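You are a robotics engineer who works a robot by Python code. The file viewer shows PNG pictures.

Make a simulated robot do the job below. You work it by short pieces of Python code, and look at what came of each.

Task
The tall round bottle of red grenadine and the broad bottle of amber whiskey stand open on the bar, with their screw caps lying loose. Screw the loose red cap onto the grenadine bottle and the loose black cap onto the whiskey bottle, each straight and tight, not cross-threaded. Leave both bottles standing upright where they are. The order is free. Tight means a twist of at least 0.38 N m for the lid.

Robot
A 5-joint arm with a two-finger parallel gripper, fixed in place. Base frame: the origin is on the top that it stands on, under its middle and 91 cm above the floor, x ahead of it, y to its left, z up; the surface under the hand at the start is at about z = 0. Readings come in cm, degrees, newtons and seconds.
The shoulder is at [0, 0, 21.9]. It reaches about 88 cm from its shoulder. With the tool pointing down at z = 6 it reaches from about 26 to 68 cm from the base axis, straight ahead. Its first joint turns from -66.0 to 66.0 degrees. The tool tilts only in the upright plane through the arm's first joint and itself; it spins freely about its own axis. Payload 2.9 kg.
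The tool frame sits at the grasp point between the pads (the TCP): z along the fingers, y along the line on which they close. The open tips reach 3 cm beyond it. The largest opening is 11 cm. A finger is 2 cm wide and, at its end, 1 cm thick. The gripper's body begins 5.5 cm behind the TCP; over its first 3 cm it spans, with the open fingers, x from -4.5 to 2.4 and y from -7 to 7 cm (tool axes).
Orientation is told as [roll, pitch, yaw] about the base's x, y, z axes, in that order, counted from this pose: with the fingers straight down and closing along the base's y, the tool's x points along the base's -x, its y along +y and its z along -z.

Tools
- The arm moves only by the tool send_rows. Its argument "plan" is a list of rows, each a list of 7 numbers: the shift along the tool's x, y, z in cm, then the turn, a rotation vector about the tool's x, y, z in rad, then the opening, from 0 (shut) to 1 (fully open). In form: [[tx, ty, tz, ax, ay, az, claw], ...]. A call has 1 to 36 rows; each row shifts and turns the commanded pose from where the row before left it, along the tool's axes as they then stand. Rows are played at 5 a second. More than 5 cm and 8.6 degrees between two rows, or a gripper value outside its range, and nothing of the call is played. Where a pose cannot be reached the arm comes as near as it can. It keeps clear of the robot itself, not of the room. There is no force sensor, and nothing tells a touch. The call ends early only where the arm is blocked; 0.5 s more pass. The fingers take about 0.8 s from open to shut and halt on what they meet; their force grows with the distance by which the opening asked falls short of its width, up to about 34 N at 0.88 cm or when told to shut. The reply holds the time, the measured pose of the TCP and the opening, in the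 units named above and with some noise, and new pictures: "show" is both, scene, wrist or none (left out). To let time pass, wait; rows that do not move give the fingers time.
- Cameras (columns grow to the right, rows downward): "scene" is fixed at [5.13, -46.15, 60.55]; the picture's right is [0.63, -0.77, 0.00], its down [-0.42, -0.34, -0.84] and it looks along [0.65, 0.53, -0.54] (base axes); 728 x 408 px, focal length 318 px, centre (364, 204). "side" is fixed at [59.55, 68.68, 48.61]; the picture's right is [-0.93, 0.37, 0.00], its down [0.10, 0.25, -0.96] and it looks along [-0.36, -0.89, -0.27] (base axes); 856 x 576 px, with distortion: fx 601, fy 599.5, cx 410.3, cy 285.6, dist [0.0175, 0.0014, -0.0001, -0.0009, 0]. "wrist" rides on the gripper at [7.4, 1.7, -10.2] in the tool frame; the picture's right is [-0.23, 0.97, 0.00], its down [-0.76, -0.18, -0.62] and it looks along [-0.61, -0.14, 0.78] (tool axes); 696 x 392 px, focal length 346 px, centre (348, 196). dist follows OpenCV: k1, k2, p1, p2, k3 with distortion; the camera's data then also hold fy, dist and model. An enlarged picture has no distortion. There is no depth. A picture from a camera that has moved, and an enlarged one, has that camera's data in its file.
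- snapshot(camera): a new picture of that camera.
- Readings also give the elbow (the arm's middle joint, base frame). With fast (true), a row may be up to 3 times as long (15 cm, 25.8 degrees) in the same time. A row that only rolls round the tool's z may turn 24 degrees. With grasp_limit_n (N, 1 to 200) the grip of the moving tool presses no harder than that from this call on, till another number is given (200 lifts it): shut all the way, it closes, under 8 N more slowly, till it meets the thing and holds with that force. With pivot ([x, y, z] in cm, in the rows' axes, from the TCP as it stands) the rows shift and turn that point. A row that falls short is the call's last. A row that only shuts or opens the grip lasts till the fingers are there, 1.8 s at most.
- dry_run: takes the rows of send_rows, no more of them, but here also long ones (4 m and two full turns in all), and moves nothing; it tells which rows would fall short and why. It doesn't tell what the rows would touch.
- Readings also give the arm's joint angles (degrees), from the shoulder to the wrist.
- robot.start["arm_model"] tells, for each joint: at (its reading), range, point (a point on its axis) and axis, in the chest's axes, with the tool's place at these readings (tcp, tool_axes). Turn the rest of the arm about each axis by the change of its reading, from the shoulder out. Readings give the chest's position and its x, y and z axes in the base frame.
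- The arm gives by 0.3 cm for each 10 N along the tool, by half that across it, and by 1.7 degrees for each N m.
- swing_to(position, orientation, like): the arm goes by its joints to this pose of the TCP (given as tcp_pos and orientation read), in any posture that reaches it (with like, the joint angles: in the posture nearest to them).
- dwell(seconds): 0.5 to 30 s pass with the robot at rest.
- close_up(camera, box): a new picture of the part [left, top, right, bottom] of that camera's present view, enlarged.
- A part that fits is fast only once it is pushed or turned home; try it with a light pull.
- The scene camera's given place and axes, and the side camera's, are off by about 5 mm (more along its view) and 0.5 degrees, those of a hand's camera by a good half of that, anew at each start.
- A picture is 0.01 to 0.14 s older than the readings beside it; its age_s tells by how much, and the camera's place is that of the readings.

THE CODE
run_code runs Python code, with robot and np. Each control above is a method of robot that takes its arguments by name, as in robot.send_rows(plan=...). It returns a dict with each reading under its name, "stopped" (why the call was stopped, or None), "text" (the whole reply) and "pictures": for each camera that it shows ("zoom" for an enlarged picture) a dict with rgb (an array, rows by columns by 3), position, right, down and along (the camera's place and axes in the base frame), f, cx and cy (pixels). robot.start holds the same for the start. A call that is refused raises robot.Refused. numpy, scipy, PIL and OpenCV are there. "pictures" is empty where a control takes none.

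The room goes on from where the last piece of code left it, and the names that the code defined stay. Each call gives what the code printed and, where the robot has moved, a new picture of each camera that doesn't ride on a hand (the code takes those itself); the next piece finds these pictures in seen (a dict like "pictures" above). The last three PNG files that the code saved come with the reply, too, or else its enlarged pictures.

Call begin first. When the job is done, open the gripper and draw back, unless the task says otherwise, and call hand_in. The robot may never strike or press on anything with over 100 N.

Request:
begin()

```text
The code runs in /workdir/runs/start0.
time: 0.0
tcp_pos: [38.03, -9.08, 43.96]
orientation: [0.0, 0.1, 0.0]
finger_gap: 10.99
joint angles: [13.4, 5.2, 0.0, 75.3, 0.0, 99.5, -13.4]
elbow: [5.7, -1.45, 55.6]
chest position: [0.01, -0.04, 21.84]
chest axes: [[1.0, -0.0002, 0.0], [0.0002, 1.0, 0.0], [0.0, 0.0, 1.0]]
at 0 s; pictures: scene, side
```

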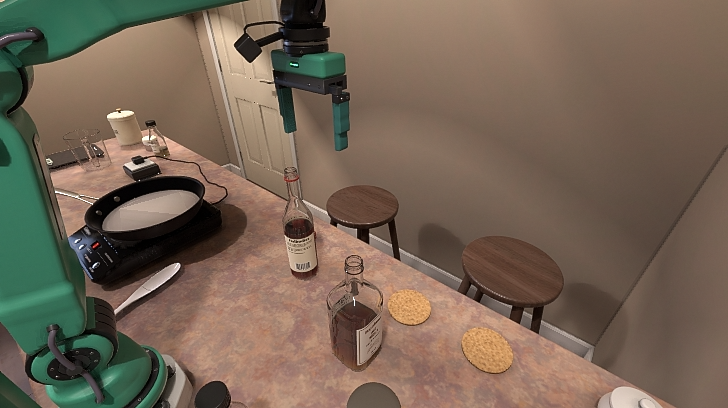

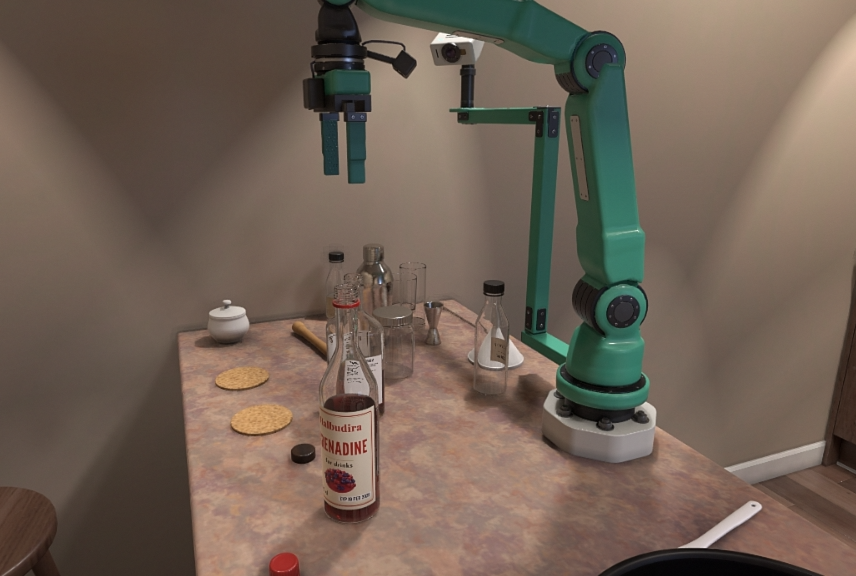

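```python
import json
s=robot.start
for k,v in s.items():
    if k not in('pictures',): print(k, v)
for k,v in s['pictures'].items():
    print(k,{a:(b if a!='rgb' else b.shape) for a,b in v.items()})
from PIL import Image
r=robot.snapshot(camera='wrist')
print(r['text'])
p=r['pictures']['wrist']
print({a:(b if a!='rgb' else b.shape) for a,b in p.items()})
Image.fromarray(p['rgb']).save('w.png')
r=robot.close_up(camera='side',box=[230,230,450,576]); Image.fromarray(r['pictures']['zoom']['rgb']).save('z1.png')
print({a:(b if a!='rgb' else b.shape) for a,b in r['pictures']['zoom'].items()})
r=robot.close_up(camera='scene',box=[230,150,450,408]); Image.fromarray(r['pictures']['zoom']['rgb']).save('z2.png')
```

```text
stopped None
text time: 0.0
tcp_pos: [38.03, -9.08, 43.96]
orientation: [0.0, 0.1, 0.0]
finger_gap: 10.99
joint angles: [13.4, 5.2, 0.0, 75.3, 0.0, 99.5, -13.4]
elbow: [5.7, -1.45, 55.6]
chest position: [0.01, -0.04, 21.84]
chest axes: [[1.0, -0.0002, 0.0], [0.0002, 1.0, 0.0], [0.0, 0.0, 1.0]]
time 0.0
tcp_pos [38.03, -9.08, 43.96]
orientation [0.0, 0.1, 0.0]
finger_gap 10.99
joint angles [13.4, 5.2, 0.0, 75.3, 0.0, 99.5, -13.4]
elbow [5.7, -1.45, 55.6]
chest position [0.01, -0.04, 21.84]
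chest axes [[1.0, -0.0002, 0.0], [0.0002, 1.0, 0.0], [0.0, 0.0, 1.0]]
arm_model {'at': [13.45, 5.24, 0.0, 75.27, 0.0, 99.49, -13.44], 'range': [[-64.0, 64.0], [-84.0, 118.0], [0.0, 0.0], [2.0, 147.0], [0.0, 0.0], [-107.0, 124.0], [-172.0, 172.0]], 'point': [[0.0, 0.0, -11.9], [0.0, 0.0, 0.0], [0.91, -0.22, 10.16], [5.84, -1.4, 33.59], [15.81, -3.78, 38.26], [37.99, -9.08, 42.07], [37.99, -9.08, 35.47]], 'axis': [[0.0, 0.0, -1.0], [0.2325, 0.9726, 0.0], [0.0, 0.0, 0.0], [0.2325, 0.9726, 0.0], [0.0, 0.0, 0.0], [0.2325, 0.9726, 0.0], [-0.0001, 0.0, -1.0]], 'slides': [False, False, False, False, False, False, False], 'tcp': [37.99, -9.08, 21.97], 'tool_axes': [[-1.0, 0.0001, 0.0001], [0.0001, 1.0, 0.0], [-0.0001, 0.0, -1.0]]}
scene {'position': array([  5.13, -46.15,  60.55]), 'right': array([ 0.634 , -0.7733,  0.    ]), 'down': array([-0.4177, -0.3425, -0.8416]), 'along': array([ 0.6508,  0.5335, -0.5402]), 'f': 317.7, 'cx': 364.0, 'cy': 204.0, 'age_s': 0.033, 'rgb': (408, 728, 3)}
wrist {'position': array([30.72, -7.33, 54.16]), 'right': array([2.287e-01, 9.735e-01, 2.000e-04]), 'down': array([ 0.7621, -0.1792,  0.6222]), 'along': array([ 0.6057, -0.1422, -0.7829]), 'f': 346.5, 'cx': 348.0, 'cy': 196.0, 'age_s': 0.025, 'rgb': (392, 696, 3)}
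side {'position': array([59.55, 68.68, 48.61]), 'right': array([-0.9282,  0.3721,  0.    ]), 'down': array([ 0.1008,  0.2514, -0.9626]), 'along': array([-0.3582, -0.8935, -0.2709]), 'f': 601.0, 'cx': 410.3, 'cy': 285.6, 'fy': 599.5, 'dist': array([ 0.0175,  0.0014, -0.0001, -0.0009,  0.    ]), 'model': 'radial', 'age_s': 0.075, 'rgb': (576, 856, 3)}
taken
{'position': array([30.72, -7.33, 54.16]), 'right': array([2.287e-01, 9.735e-01, 2.000e-04]), 'down': array([ 0.7621, -0.1792,  0.6222]), 'along': array([ 0.6057, -0.1422, -0.7829]), 'f': 346.5, 'cx': 348.0, 'cy': 196.0, 'age_s': 0.025, 'rgb': (392, 696, 3)}
{'position': array([59.55, 68.68, 48.61]), 'right': array([-0.9282,  0.3721,  0.    ]), 'down': array([ 0.1008,  0.2514, -0.9626]), 'along': array([-0.3582, -0.8935, -0.2709]), 'f': 999.3, 'cx': 544.4, 'cy': 92.6, 'age_s': 0.075, 'rgb': (575, 856, 3)}
at 0 s; pictures: w.png, z1.png, z2.png
```

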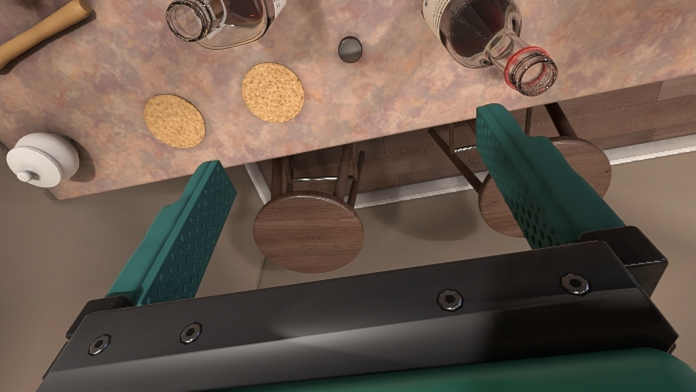

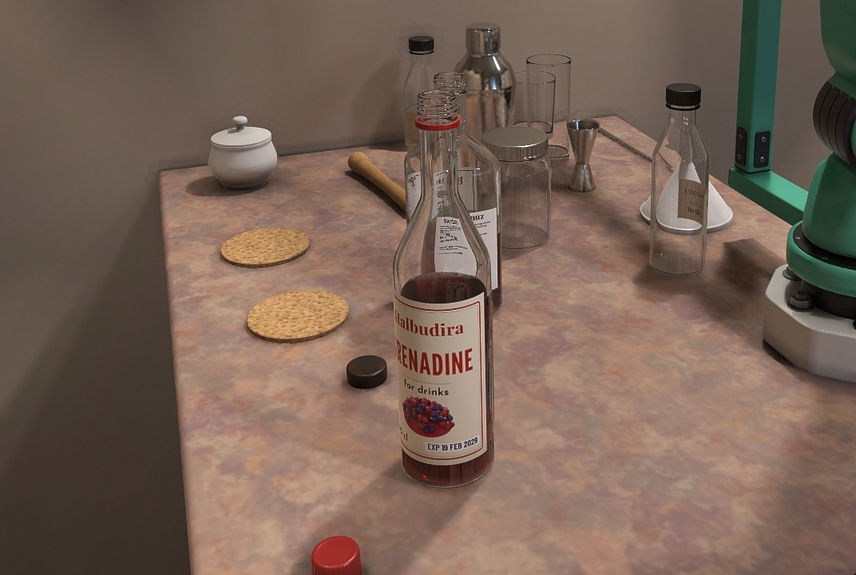

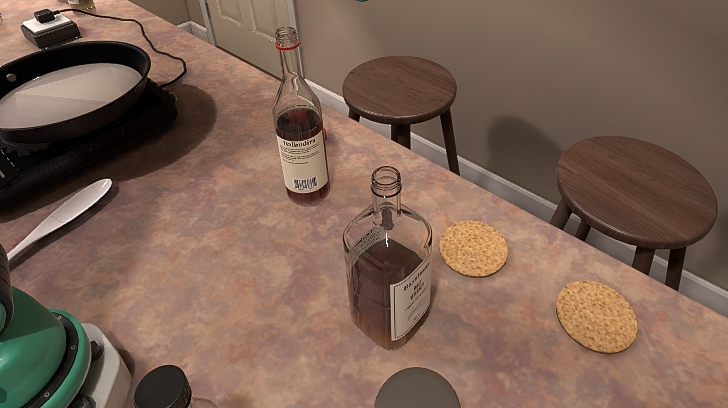

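```python
import cv2
from scipy.spatial.transform import Rotation as Rot
def ray(p,u,v):
    if 'dist' in p and p.get('dist') is not None:
        K=np.array([[p['f'],0,p['cx']],[0,p.get('fy',p['f']),p['cy']],[0,0,1]])
        x,y=cv2.undistortPoints(np.array([[[u,v]]],float),K,np.array(p['dist'])).ravel()
    else:
        x=(u-p['cx'])/p['f']; y=(v-p['cy'])/p.get('fy',p['f'])
    d=np.array(p['along'])+x*np.array(p['right'])+y*np.array(p['down'])
    return np.array(p['position'],float), d/np.linalg.norm(d)
def onz(p,u,v,z):
    o,d=ray(p,u,v); return o+d*(z-o[2])/d[2]
def proj(p,P):
    P=np.atleast_2d(P)-p['position']
    c=np.stack([P@p['right'],P@p['down'],P@p['along']],1)
    if 'dist' in p and p.get('dist') is not None:
        K=np.array([[p['f'],0,p['cx']],[0,p.get('fy',p['f']),p['cy']],[0,0,1]])
        return cv2.projectPoints(c,np.zeros(3),np.zeros(3),K,np.array(p['dist']))[0].reshape(-1,2)
    return np.stack([p['cx']+p['f']*c[:,0]/c[:,2],p['cy']+p.get('fy',p['f'])*c[:,1]/c[:,2]],1)
def tri(rs):
    A=np.zeros((3,3));b=np.zeros(3)
    for o,d in rs:
        M=np.eye(3)-np.outer(d,d);A+=M;b+=M@o
    P=np.linalg.solve(A,b)
    return P,[round(float(np.linalg.norm(np.cross(P-o,d))),2) for o,d in rs]
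def save(p,n): Image.fromarray(p['rgb']).save(n)
def zoom(cam,box,n=None):
    p=robot.close_up(camera=cam,box=[int(round(b)) for b in box])['pictures']['zoom']
    if n: save(p,n)
    return p
S=robot.start['pictures']
print('gren top',tri([ray(S['scene'],291,170),ray(S['side'],346,288),ray(S['wrist'],537,75)]))
print('whis top',tri([ray(S['scene'],354,261),ray(S['side'],353,277),ray(S['wrist'],186,19)]))
print('black',tri([ray(S['side'],303,450),ray(S['wrist'],350,50)]))
print('red',onz(S['side'],284,560,2))
print('gren base',onz(S['side'],351,508,0), onz(S['scene'],304,268,0))
z1=zoom('side',[280,255,420,349],'z1.png')
z2=zoom('side',[230,430,450,576],'z2.png')
z3=zoom('scene',[290,245,420,380],'z3.png')
```

```text
gren top (array([41.91031837,  3.95432886, 29.90622873]), [0.45, 0.45, 0.33])
whis top (array([ 33.74274296, -20.59788761,  24.45414416]), [0.38, 0.46, 0.36])
black (array([ 45.03297059, -10.36626823,   1.27822023]), [0.16, 0.16])
red [51.77415276 12.39338405  2.        ]
gren base [41.74425927  3.79085007  0.        ] [4.32580995e+01 5.93770533e+00 7.10542736e-15]
at 0 s; pictures: z1.png, z2.png, z3.png
```

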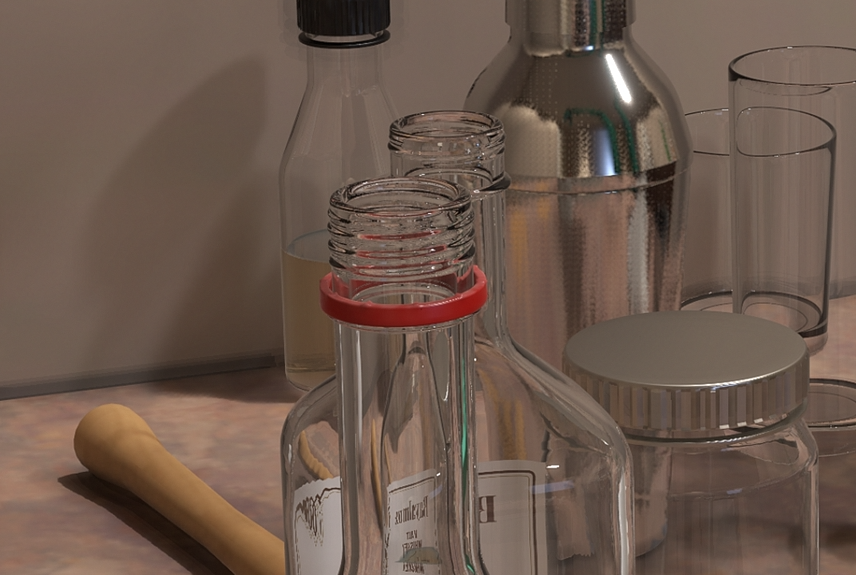

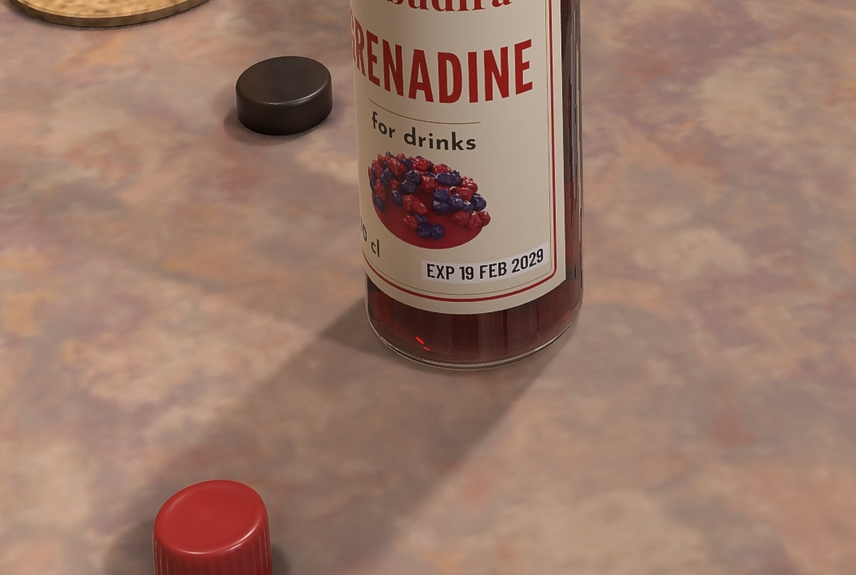

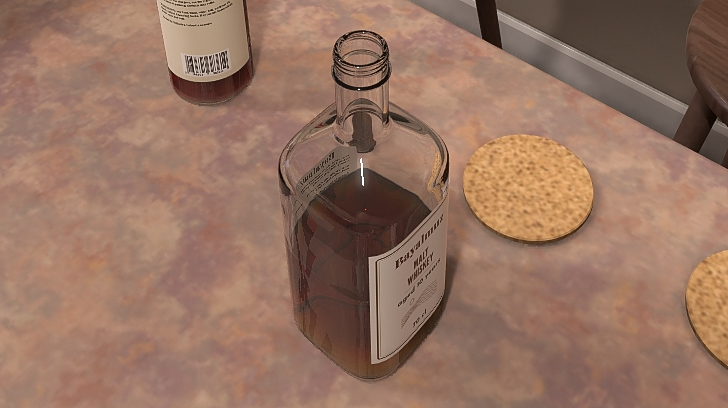

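```python
R0=np.diag([-1.,1,-1])
def Rof(o): return Rot.from_euler('xyz',o,degrees=True).as_matrix()@R0
def Ryaw(y): return Rof([0,0,y])
class St: pass
C=St(); C.p=np.array([38.0,-9.08,43.96]); C.yaw=0.; C.g=1.0
LOG=[]
def rd(r): return dict(t=r['time'],p=np.array(r['tcp_pos']),o=np.array(r['orientation']),gap=r['finger_gap'],j=r['joint angles'],st=r['stopped'])
def pr(r,tag=''):
    print(tag,'t',r['time'],'p',r['tcp_pos'],'o',r['orientation'],'gap',r['finger_gap'],'j7',r['joint angles'][6],'stopped',r['stopped'],'| cmd',np.round(C.p,2),round(C.yaw,1))
def go(p=None,yaw=None,g=None,step=3.0,dyaw=8.0,show='none',hold=0,quiet=False,**kw):
    p=C.p.copy() if p is None else np.array(p,float)
    yaw=C.yaw if yaw is None else yaw
    g=C.g if g is None else g
    d=p-C.p; dy=yaw-C.yaw
    n=max(1,int(np.ceil(np.linalg.norm(d)/step-1e-9)),int(np.ceil(abs(dy)/dyaw-1e-9)))
    rows=[]
    for i in range(n):
        R=Ryaw(C.yaw+dy*i/n)
        rows.append([*map(float,R.T@d/n),0,0,float(-np.radians(dy/n)),float(g)])
    rows+= [[0,0,0,0,0,0,float(g)]]*hold
    for i in range(0,len(rows),36):
        last=i+36>=len(rows)
        r=robot.send_rows(plan=rows[i:i+36],show=show if last else 'none',**kw)
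        if r['stopped']:
            print('STOPPED',r['text']); 
            C.p=np.array(r['tcp_pos']);C.yaw=r['orientation'][2];C.g=g
            raise RuntimeError('stopped')
    C.p=p;C.yaw=yaw;C.g=g
    LOG.append((C.p.copy(),C.yaw,rd(r)))
    if not quiet: pr(r)
    return r
r=go([41.9,3.95,43.96],show='wrist'); save(r['pictures']['wrist'],'a.png')
print(r['text'])
r=go([41.9,3.95,36],show='wrist'); save(r['pictures']['wrist'],'b.png')
```

```text
t 1.7 p [41.93, 3.78, 43.88] o [0.0, 0.2, -0.1] gap 10.99 j7 5.2 stopped None | cmd [41.9   3.95 43.96] 0.0
time: 1.7
tcp_pos: [41.93, 3.78, 43.88]
orientation: [0.0, 0.2, -0.1]
finger_gap: 10.99
joint angles: [-5.2, 10.8, 0.0, 68.2, 0.0, 101.0, 5.2]
elbow: [9.45, 0.67, 54.5]
joints allow a turn about the tool's z of: [160.0, -170.0]
chest position: [0.01, -0.04, 21.84]
chest axes: [[1.0, 0.0, 0.0], [0.0, 1.0, 0.0], [0.0, 0.0, 1.0]]
 t 2.9 p [41.84, 4.0, 35.93] o [0.0, 0.1, 0.0] gap 10.99 j7 5.5 stopped None | cmd [41.9   3.95 36.  ] 0.0
at 3 s; pictures: scene, side, a.png, b.png
```

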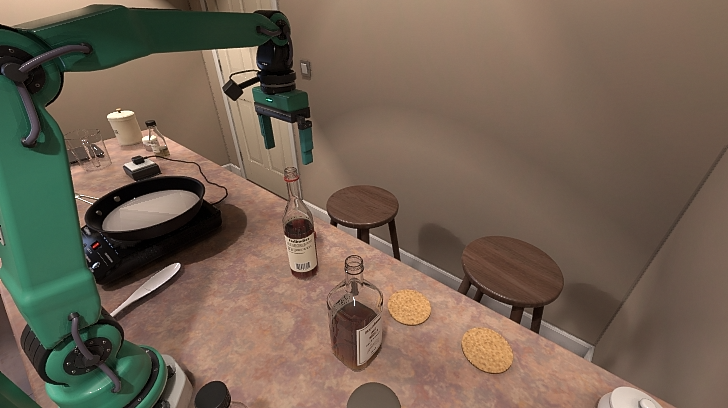

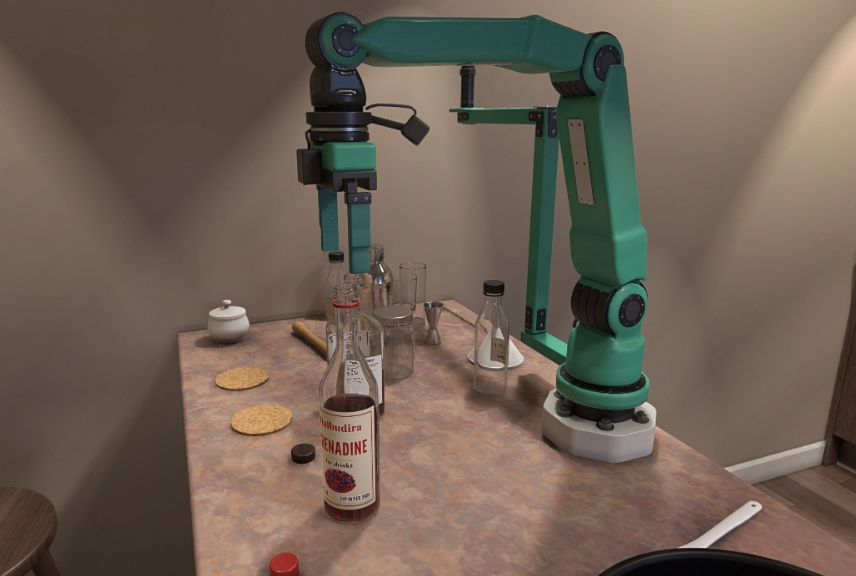

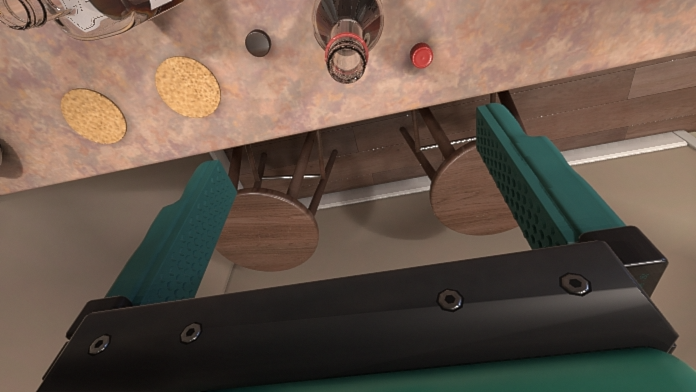

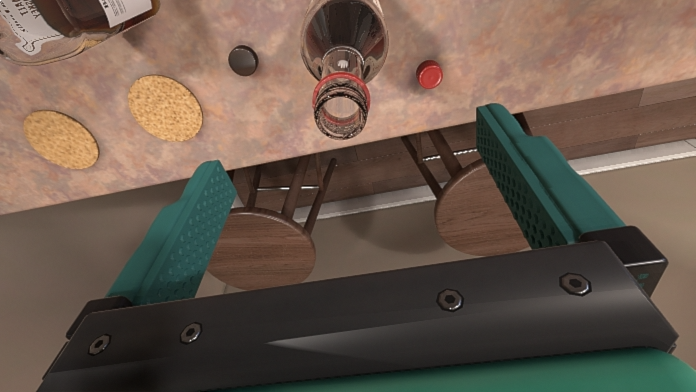

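```python
def view(tag,box=None):
    r=robot.dwell(seconds=0.5)
    s=robot.snapshot(camera='wrist'); p=s['pictures']['wrist']
    v=dict(tag=tag,cp=C.p.copy(),cy=C.yaw,r=rd(r),pic=p)
    if box is not None: v['z']=zoom('wrist',box)
    return v
def sheet(ims,n,cols=2,scale=1):
    h,w=ims[0].shape[:2]; rows=(len(ims)+cols-1)//cols
    M=np.zeros((rows*h,cols*w,3),np.uint8)
    for i,a in enumerate(ims): M[i//cols*h:i//cols*h+a.shape[0],i%cols*w:i%cols*w+a.shape[1]]=a[:h,:w]
    if scale!=1: M=cv2.resize(M,None,fx=scale,fy=scale,interpolation=cv2.INTER_CUBIC if scale>1 else cv2.INTER_AREA)
    Image.fromarray(M).save(n)
VG=[]
box=[260,65,420,155]
for y in [0,80,160,-80,-160]:
    go(yaw=y,dyaw=15)
    VG.append(view('G',box)); print(VG[-1]['r'],VG[-1]['pic']['position'],VG[-1]['z']['position'])
sheet([v['z']['rgb'] for v in VG],'a.png'); sheet([v['pic']['rgb'] for v in VG],'b.png')
```

```text
t 3.2 p [41.84, 3.98, 35.92] o [0.0, 0.1, 0.0] gap 10.99 j7 5.5 stopped None | cmd [41.9   3.95 36.  ] 0
{'t': 3.7, 'p': array([41.84,  3.98, 35.92]), 'o': array([0. , 0.1, 0. ]), 'gap': 10.99, 'j': [-5.5, 8.6, 0.0, 84.6, 0.0, 86.8, 5.5], 'st': None} [34.69  5.78 46.16] [34.69  5.78 46.16]
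 t 5.6 p [41.85, 3.84, 35.99] o [0.0, 0.0, 80.0] gap 10.99 j7 -74.7 stopped None | cmd [41.9   3.95 36.  ] 80
{'t': 6.1, 'p': array([41.85,  3.84, 35.98]), 'o': array([ 0. ,  0. , 79.9]), 'gap': 10.99, 'j': [-5.4, 8.6, 0.0, 84.8, 0.0, 86.7, -74.7], 'st': None} [39.03 -2.85 46.18] [39.03 -2.85 46.18]
 t 7.9 p [41.92, 3.89, 35.83] o [0.1, -0.1, 160.1] gap 10.99 j7 -154.7 stopped None | cmd [41.9   3.95 36.  ] 160
{'t': 8.4, 'p': array([41.91,  3.91, 35.83]), 'o': array([ 0.000e+00, -1.000e-01,  1.601e+02]), 'gap': 10.99, 'j': [-5.5, 8.7, 0.0, 84.6, 0.0, 86.8, -154.6], 'st': None} [ 4.840e+01 -1.000e-02  4.612e+01] [ 4.840e+01 -1.000e-02  4.612e+01]
 t 12.2 p [41.92, 3.85, 35.86] o [-0.1, 0.1, -80.1] gap 10.99 j7 85.4 stopped None | cmd [41.9   3.95 36.  ] -80
{'t': 12.7, 'p': array([41.91,  3.84, 35.87]), 'o': array([  0. ,   0.1, -80.1]), 'gap': 10.99, 'j': [-5.4, 8.7, 0.0, 84.6, 0.0, 86.7, 85.4], 'st': None} [42.47 11.47 46.21] [42.47 11.47 46.21]
 t 14.5 p [41.83, 3.94, 35.91] o [0.0, -0.1, -160.0] gap 10.99 j7 165.4 stopped None | cmd [41.9   3.95 36.  ] -160
{'t': 15.0, 'p': array([41.85,  3.96, 35.9 ]), 'o': array([ 0.000e+00, -1.000e-01, -1.599e+02]), 'gap': 10.99, 'j': [-5.3, 8.6, 0.0, 84.7, 0.0, 86.8, 165.4], 'st': None} [49.48  4.76 46.16] [49.48  4.76 46.16]
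at 15 s; pictures: scene, side, a.png, b.png
```

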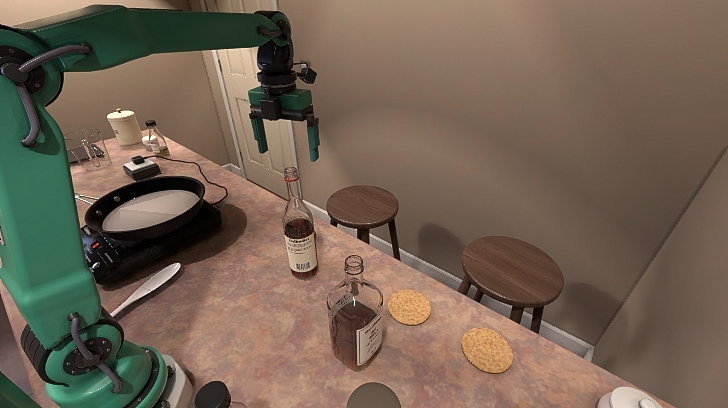

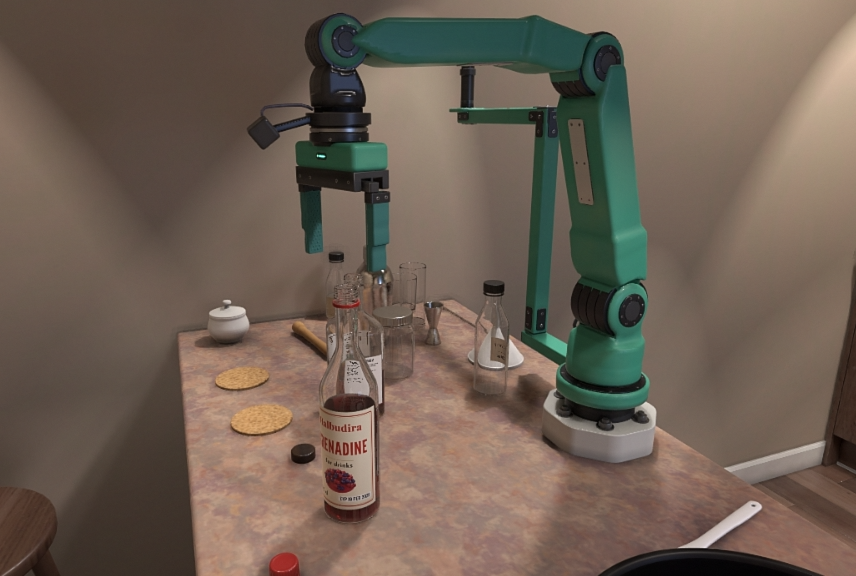

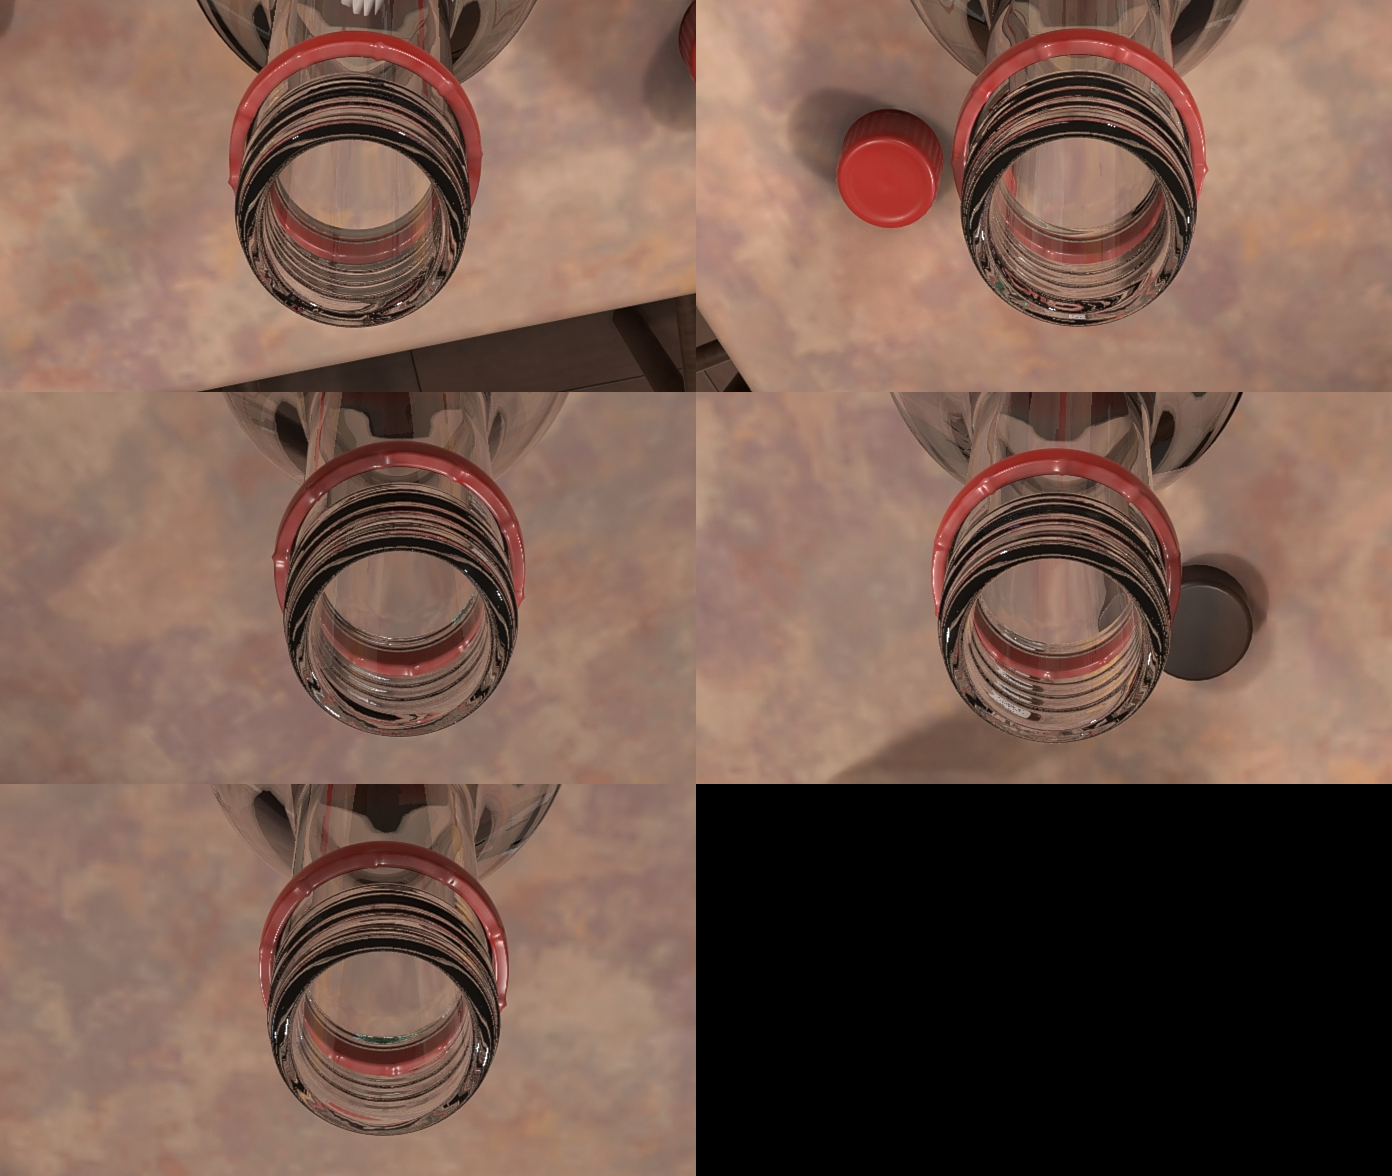

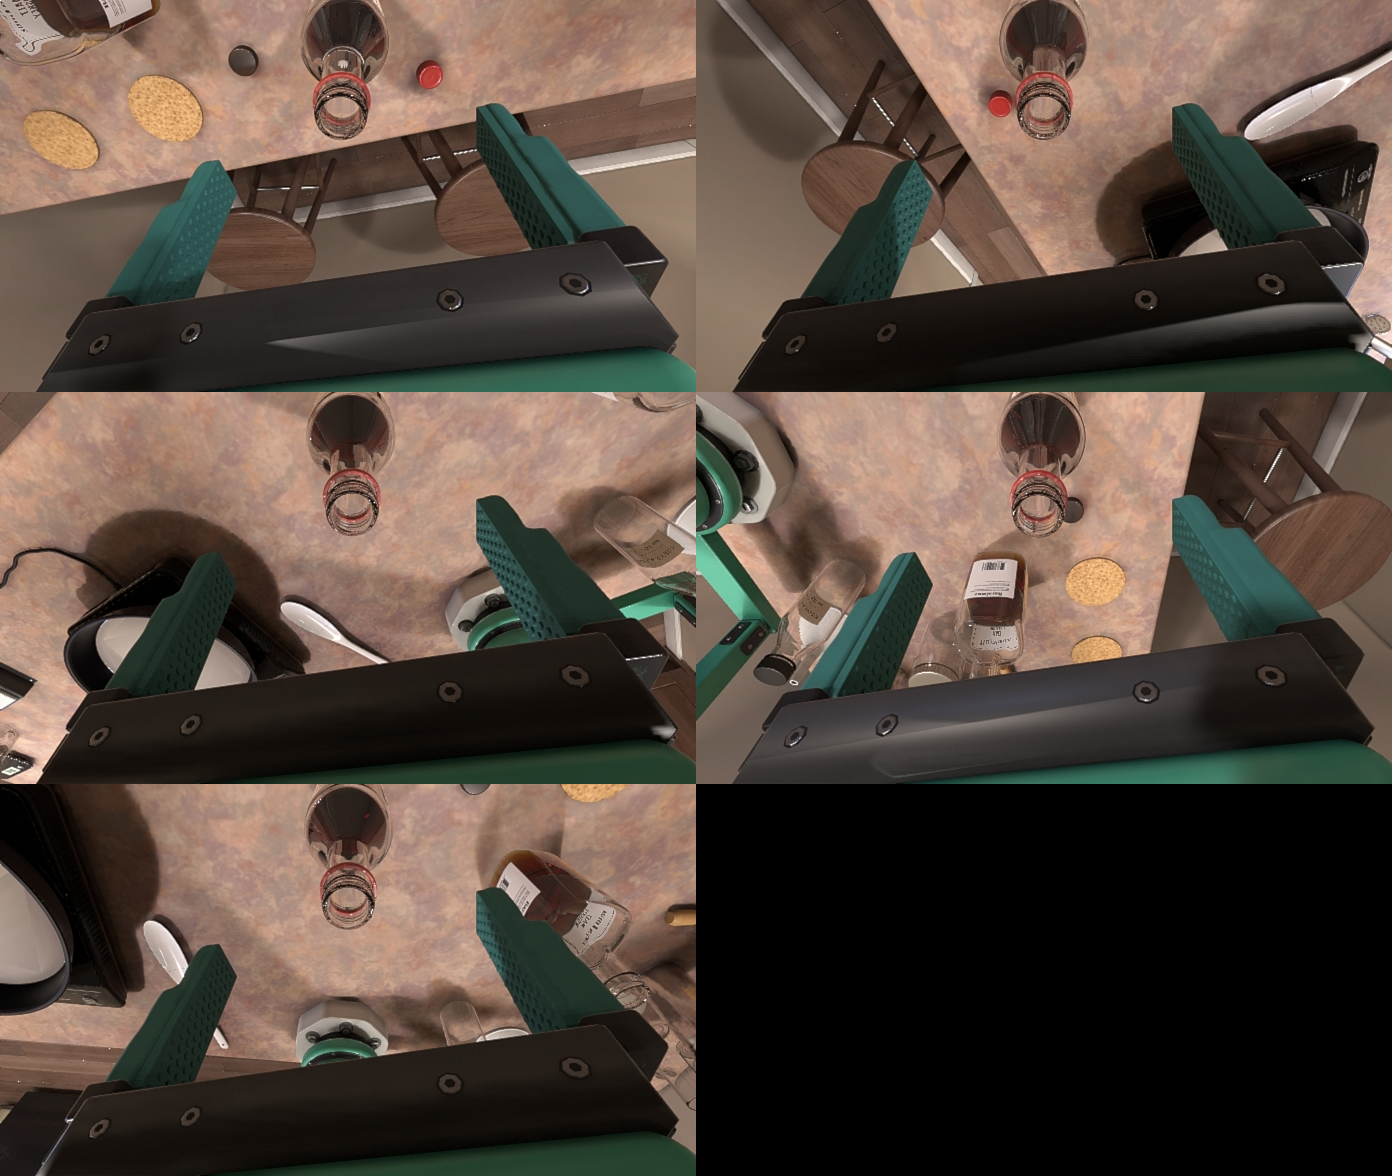

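```python
go([41.9,3.95,38],yaw=-100,dyaw=8)
go([33.75,-20.6,38],yaw=-40)
go([33.75,-20.6,30.6])
VW=[]
for y in [-180,-110,-30,50,130]:
    go(yaw=y,dyaw=15,quiet=True)
    VW.append(view('W',box)); print(VW[-1]['r'])
sheet([v['z']['rgb'] for v in VW],'a.png'); sheet([v['pic']['rgb'] for v in VW],'b.png')
```

```text
t 17.1 p [41.77, 3.88, 37.99] o [0.0, 0.2, -99.9] gap 10.99 j7 105.4 stopped None | cmd [41.9   3.95 38.  ] -100
 t 19.6 p [33.66, -20.46, 37.97] o [0.0, -0.1, -39.8] gap 10.99 j7 8.5 stopped None | cmd [ 33.75 -20.6   38.  ] -40
 t 20.7 p [33.9, -20.61, 30.5] o [0.1, -0.1, -39.8] gap 10.99 j7 8.5 stopped None | cmd [ 33.75 -20.6   30.6 ] -40
{'t': 23.9, 'p': array([ 33.73, -20.44,  30.48]), 'o': array([-1.000e-01, -1.000e-01, -1.799e+02]), 'gap': 10.99, 'j': [31.3, 4.8, 0.0, 98.4, 0.0, 76.8, 148.6], 'st': None}
{'t': 26.0, 'p': array([ 33.7 , -20.45,  30.48]), 'o': array([ 0.0e+00, -1.0e-01, -1.1e+02]), 'gap': 10.99, 'j': [31.3, 4.7, 0.0, 98.5, 0.0, 76.8, 78.6], 'st': None}
{'t': 28.3, 'p': array([ 33.74, -20.48,  30.47]), 'o': array([  0. ,  -0.1, -29.8]), 'gap': 10.99, 'j': [31.3, 4.8, 0.0, 98.4, 0.0, 76.7, -1.5], 'st': None}
{'t': 30.6, 'p': array([ 33.76, -20.54,  30.38]), 'o': array([-0.1,  0. , 50. ]), 'gap': 10.99, 'j': [31.4, 4.8, 0.0, 98.5, 0.0, 76.6, -81.4], 'st': None}
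{'t': 32.9, 'p': array([ 33.65, -20.55,  30.47]), 'o': array([ 1.000e-01, -1.000e-01,  1.298e+02]), 'gap': 10.99, 'j': [31.4, 4.8, 0.0, 98.5, 0.0, 76.7, -161.3], 'st': None}
at 33 s; pictures: scene, side, a.png, b.png
```

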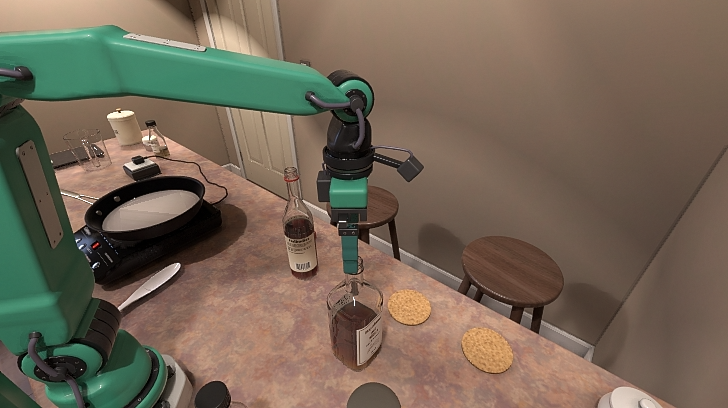

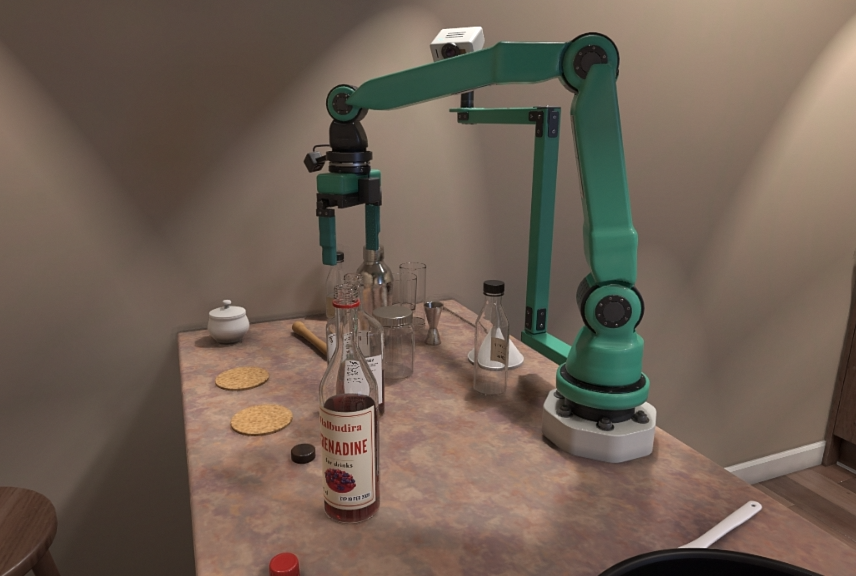

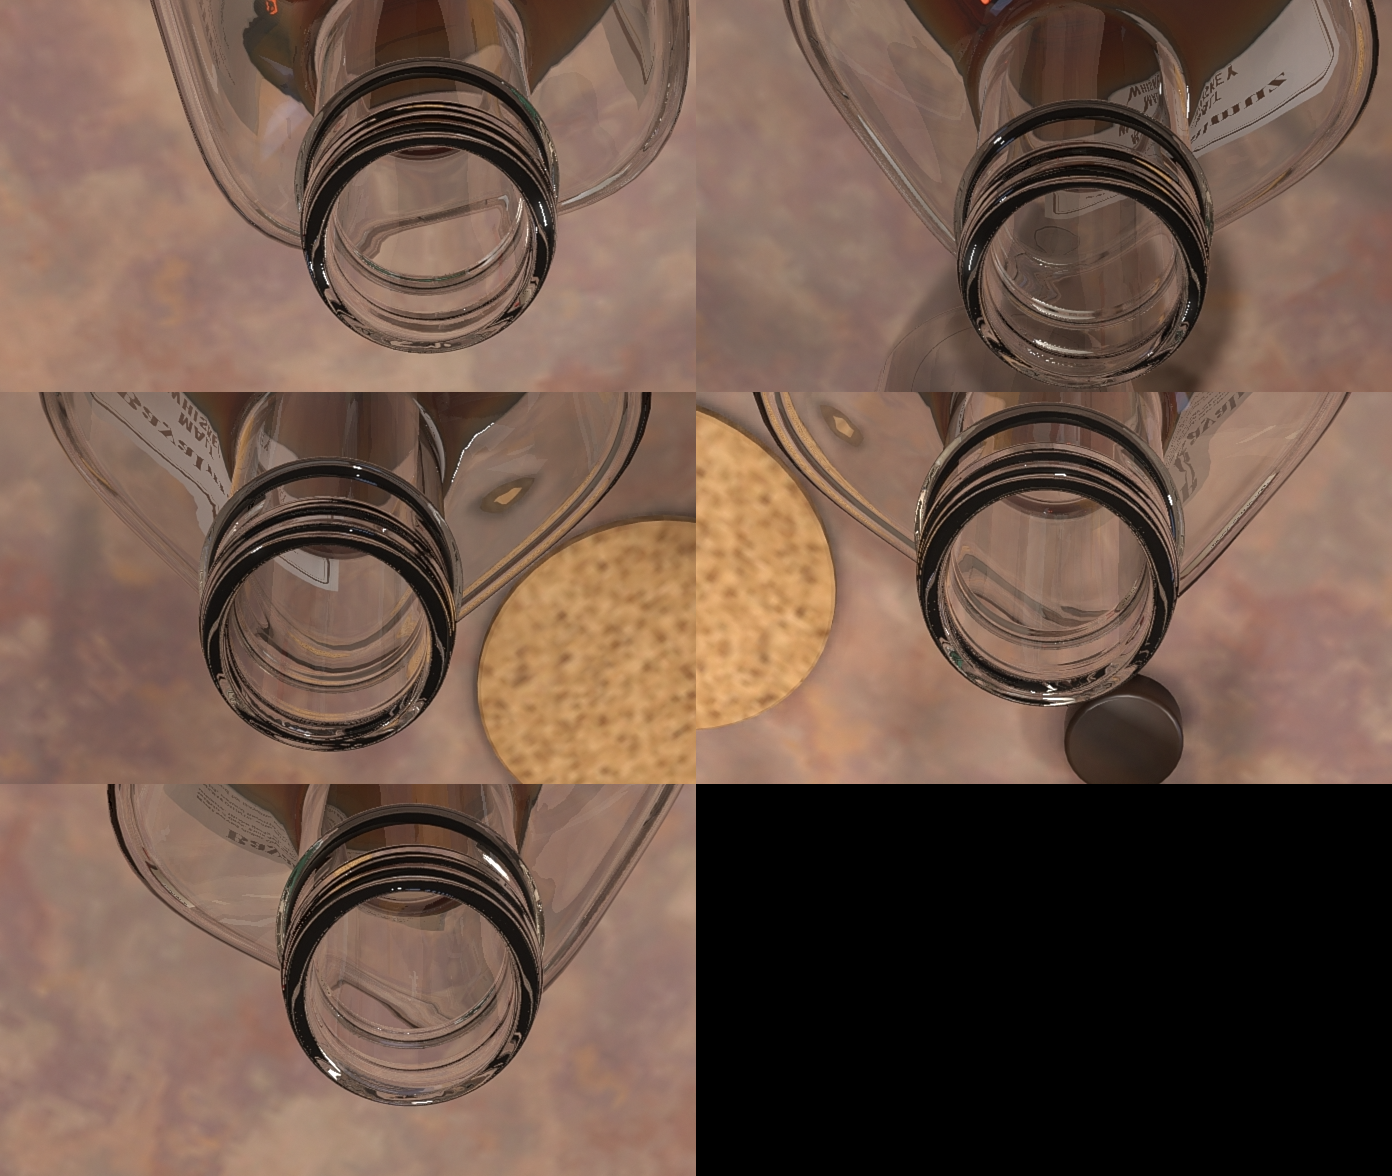

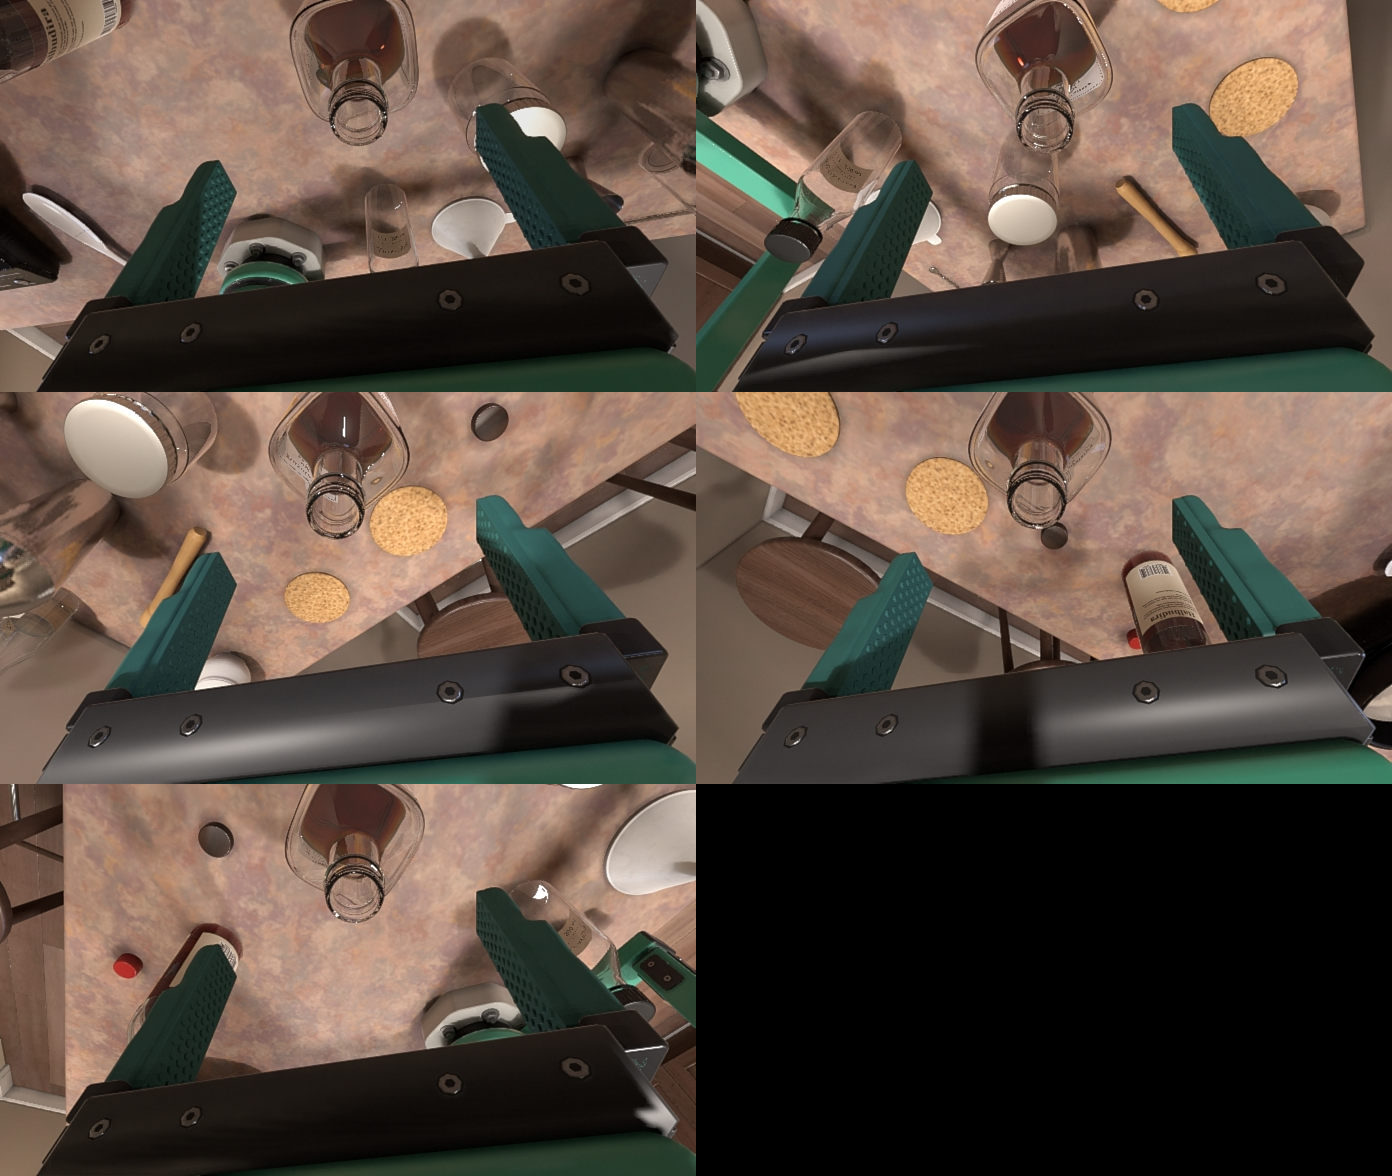

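```python
from scipy.optimize import least_squares
import itertools,time
def toolpose(v,src='cmd'):
    return (v['cp'],Ryaw(v['cy'])) if src=='cmd' else (v['r']['p'],Rof(v['r']['o']))
# nominal mount
Ms=[];ts=[]
for v in VG+VW:
    p,R=toolpose(v,'m'); q=v['pic']
    Ms.append(R.T@np.stack([q['right'],q['down'],q['along']],1)); ts.append(R.T@(q['position']-p))
M0=Rot.from_matrix(np.array(Ms)).mean().as_matrix(); t0=np.mean(ts,0)
print(M0,t0,np.std(ts,0))
def wcam(p,R,x,intr):
    M=R@M0@Rot.from_rotvec(x[3:6]).as_matrix()
    return dict(position=p+R@(t0+x[:3]),right=M[:,0],down=M[:,1],along=M[:,2],f=intr['f'],cx=intr['cx'],cy=intr['cy'],rgb=intr.get('rgb'))
RES=0.1; X0,X1,Y0,Y1=8,60,-60,35
gx,gy=np.meshgrid(np.arange(X0,X1,RES),np.arange(Y0,Y1,RES))
GP=np.stack([gx.ravel(),gy.ravel(),0*gx.ravel()],1)
def ortho(c,wrist=True):
    uv=proj(c,GP); dep=(GP-c['position'])@c['along']
    u=uv[:,0].reshape(gx.shape).astype(np.float32);w=uv[:,1].reshape(gx.shape).astype(np.float32)
    im=cv2.remap(c['rgb'],u,w,cv2.INTER_CUBIC)
    H,W=c['rgb'].shape[:2]
    m=np.full((H,W),255,np.uint8)
    if wrist:
        cv2.fillPoly(m,[np.array([[0,392],[80,295],[150,205],[195,155],[225,152],[242,190],[205,288],[525,243],[470,150],[470,98],[505,98],[560,135],[630,220],[696,250],[696,392]])],0)
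    mm=cv2.remap(m,u,w,cv2.INTER_NEAREST)>0
    mm&=dep.reshape(gx.shape)>0
    return im,mm
def hp(im):
    a=np.log(im.astype(np.float32)+10)
    return cv2.GaussianBlur(a,(0,0),1.3)-cv2.GaussianBlur(a,(0,0),9)
def match(A,B,h=20,sr=12,st=22):
    (a,ma),(b,mb)=A,B; out=[]
    k=np.ones((2*(h+4)+1,)*2,np.uint8)
    ok=cv2.erode((ma&mb).astype(np.uint8),k)>0
    for i in range(h+sr,a.shape[0]-h-sr-1,st):
        for j in range(h+sr,a.shape[1]-h-sr-1,st):
            if not ok[i,j]: continue
            T=a[i-h:i+h+1,j-h:j+h+1]
            if T.std()>0.07: continue
            s=cv2.matchTemplate(b[i-h-sr:i+h+sr+1,j-h-sr:j+h+sr+1],T,cv2.TM_CCOEFF_NORMED)
            _,mx,_,(x,y)=cv2.minMaxLoc(s)
            if mx<0.75 or x in(0,2*sr) or y in(0,2*sr): continue
            dx=0.5*(s[y,x-1]-s[y,x+1])/(s[y,x-1]-2*s[y,x]+s[y,x+1]);dy=0.5*(s[y-1,x]-s[y+1,x])/(s[y-1,x]-2*s[y,x]+s[y+1,x])
            out.append([X0+j*RES,Y0+i*RES,X0+(j+x-sr+dx)*RES,Y0+(i+y-sr+dy)*RES])
    return np.array(out).reshape(-1,4)
VV=VG+VW
cams=[wcam(*toolpose(v),np.zeros(6),v['pic']) for v in VV]
O=[ortho(c) for c in cams]; OH=[(hp(i),m) for i,m in O]
MT=[]
for i,j in itertools.combinations(range(len(VV)),2):
    m=match(OH[i],OH[j])
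    if len(m)>=3:
        ua=proj(cams[i],np.c_[m[:,:2],np.zeros(len(m))]);ub=proj(cams[j],np.c_[m[:,2:],np.zeros(len(m))])
        MT.append((i,j,ua,ub)); print(i,j,len(m),np.round(np.median(m[:,2:]-m[:,:2],0),2),end=' | ')
```

```text
[[-2.27426246e-01 -7.61371153e-01 -6.07117180e-01]
 [ 9.73795306e-01 -1.77860483e-01 -1.41733379e-01]
 [-7.04485425e-05 -6.23441750e-01  7.81869797e-01]] [  7.30881483   1.70006935 -10.2824986 ] [0.11191672 0.13961128 0.08611506]
0 1 12 [-0.12  0.43] | 0 2 5 [-0.57  0.34] | 0 3 70 [-0.41 -0.2 ] | 0 4 7 [-0.65 -0.01] | 0 6 22 [-0.41 -0.37] | 0 7 58 [ 0.05 -0.15] | 0 8 49 [0.23 0.44] | 0 9 8 [-0.34  0.67] | 1 2 57 [-0.44 -0.15] | 1 4 25 [-0.51 -0.33] | 1 5 25 [-0.33 -0.4 ] | 1 8 14 [0.21 0.08] | 1 9 24 [-0.27 -0.04] | 2 3 24 [ 0.23 -0.52] | 2 4 95 [-0.03 -0.15] | 2 5 67 [ 0.06 -0.15] | 2 6 21 [ 0.22 -0.46] | 2 8 46 [0.61 0.25] | 2 9 67 [0.2  0.15] | 3 4 70 [-0.21  0.38] | 3 5 60 [-0.15  0.42] | 3 6 15 [-0.05 -0.19] | 3 7 48 [0.49 0.05] | 3 8 62 [0.57 0.62] | 3 9 59 [0.02 0.72] | 4 5 98 [0.06 0.01] | 4 6 34 [ 0.12 -0.33] | 4 7 8 [ 0.56 -0.22] | 4 8 42 [0.67 0.42] | 4 9 94 [0.21 0.29] | 5 6 30 [ 0.13 -0.4 ] | 5 8 43 [0.59 0.43] | 5 9 99 [0.15 0.3 ] | 6 7 39 [0.43 0.18] | 6 8 7 [0.7  0.87] | 6 9 14 [0.08 0.68] | 7 8 41 [0.2  0.67] | 7 9 4 [-0.46  0.8 ] | 8 9 71 [-0.47  0.09] |
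at 33 s; pictures: none, as the robot has not moved
```

```python
def onzv(c,uv,z):
    d=c['along']+np.outer((uv[:,0]-c['cx'])/c['f'],c['right'])+np.outer((uv[:,1]-c['cy'])/c['f'],c['down'])
    return c['position']+d*((z-c['position'][2])/d[:,2])[:,None]
def vcam(v,x,e,key='pic',src='cmd'):
    p,R=toolpose(v,src)
    return wcam(p+e[:3],Rot.from_rotvec(e[3:6]).as_matrix()@R,x,v[key])
def BA(VV,MT,src,sp=0.05,sr=0.0015):
    def f(X):
        cs=[vcam(v,X[:6],X[7+6*i:13+6*i],src=src) for i,v in enumerate(VV)]
        r=[((onzv(cs[i],ua,X[6])-onzv(cs[j],ub,X[6]))[:,:2]).ravel()/0.04 for i,j,ua,ub in MT]
        E=X[7:].reshape(-1,6)
        return np.concatenate(r+[(E[:,:3]/sp).ravel(),(E[:,3:]/sr).ravel(),X[:3]/0.3,X[3:6]/0.006,[X[6]/0.03]])
    s=least_squares(f,np.zeros(7+6*len(VV)),loss='soft_l1',x_scale='jac')
    return s
for src in ['m','cmd']:
    s=BA(VV,MT,src); X=s.x
    print(src,'cost',s.cost,'med',np.median(abs(s.fun))*0.04,'mount',np.round(X[:3],3),np.round(np.degrees(X[3:6]),3),'z',X[6])
    E=X[7:].reshape(-1,6); print(np.round(np.c_[E[:,:3],np.degrees(E[:,3:])],3))
XM=X[:6].copy(); EV=E.copy()
```

```text
m cost 1382.8598928985716 med 0.013817749890721487 mount [0.453 0.282 0.545] [-0.312  0.    -0.307] z 0.0027332908282926044
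[[ 0.058 -0.166 -0.009  0.138  0.087  0.009]
 [-0.072 -0.016 -0.144  0.039  0.087  0.107]
 [-0.027 -0.038 -0.009  0.023  0.129 -0.046]
 [-0.046  0.001  0.013 -0.052  0.095  0.087]
 [-0.005 -0.183 -0.049  0.082  0.113 -0.163]
 [ 0.045  0.057  0.028 -0.074  0.014 -0.024]
 [ 0.02   0.045  0.035  0.186  0.035  0.145]
 [ 0.02  -0.009  0.005  0.123  0.128 -0.056]
 [-0.157  0.051  0.042  0.084 -0.045 -0.104]
 [ 0.09   0.082 -0.01   0.009 -0.054  0.063]]
cmd cost 1389.4424446022413 med 0.013778647812269895 mount [0.512 0.273 0.439] [-0.336  0.1   -0.44 ] z 0.0025357807050060046
[[ 0.028 -0.064  0.052  0.132  0.203 -0.003]
 [-0.09  -0.053 -0.025  0.013  0.103  0.003]
 [-0.005 -0.009 -0.034  0.032  0.195  0.042]
 [-0.015 -0.04   0.023  0.051  0.1   -0.017]
 [-0.036 -0.106 -0.008  0.034  0.182 -0.072]
 [ 0.057  0.126  0.029  0.007  0.075  0.062]
 [ 0.011  0.095  0.036  0.106  0.044  0.131]
 [ 0.058  0.015 -0.003  0.089  0.053  0.129]
 [-0.101  0.025 -0.058 -0.002 -0.105 -0.12 ]
 [ 0.032  0.046 -0.021 -0.011  0.074 -0.148]]
at 33 s; pictures: none, as the robot has not moved
```

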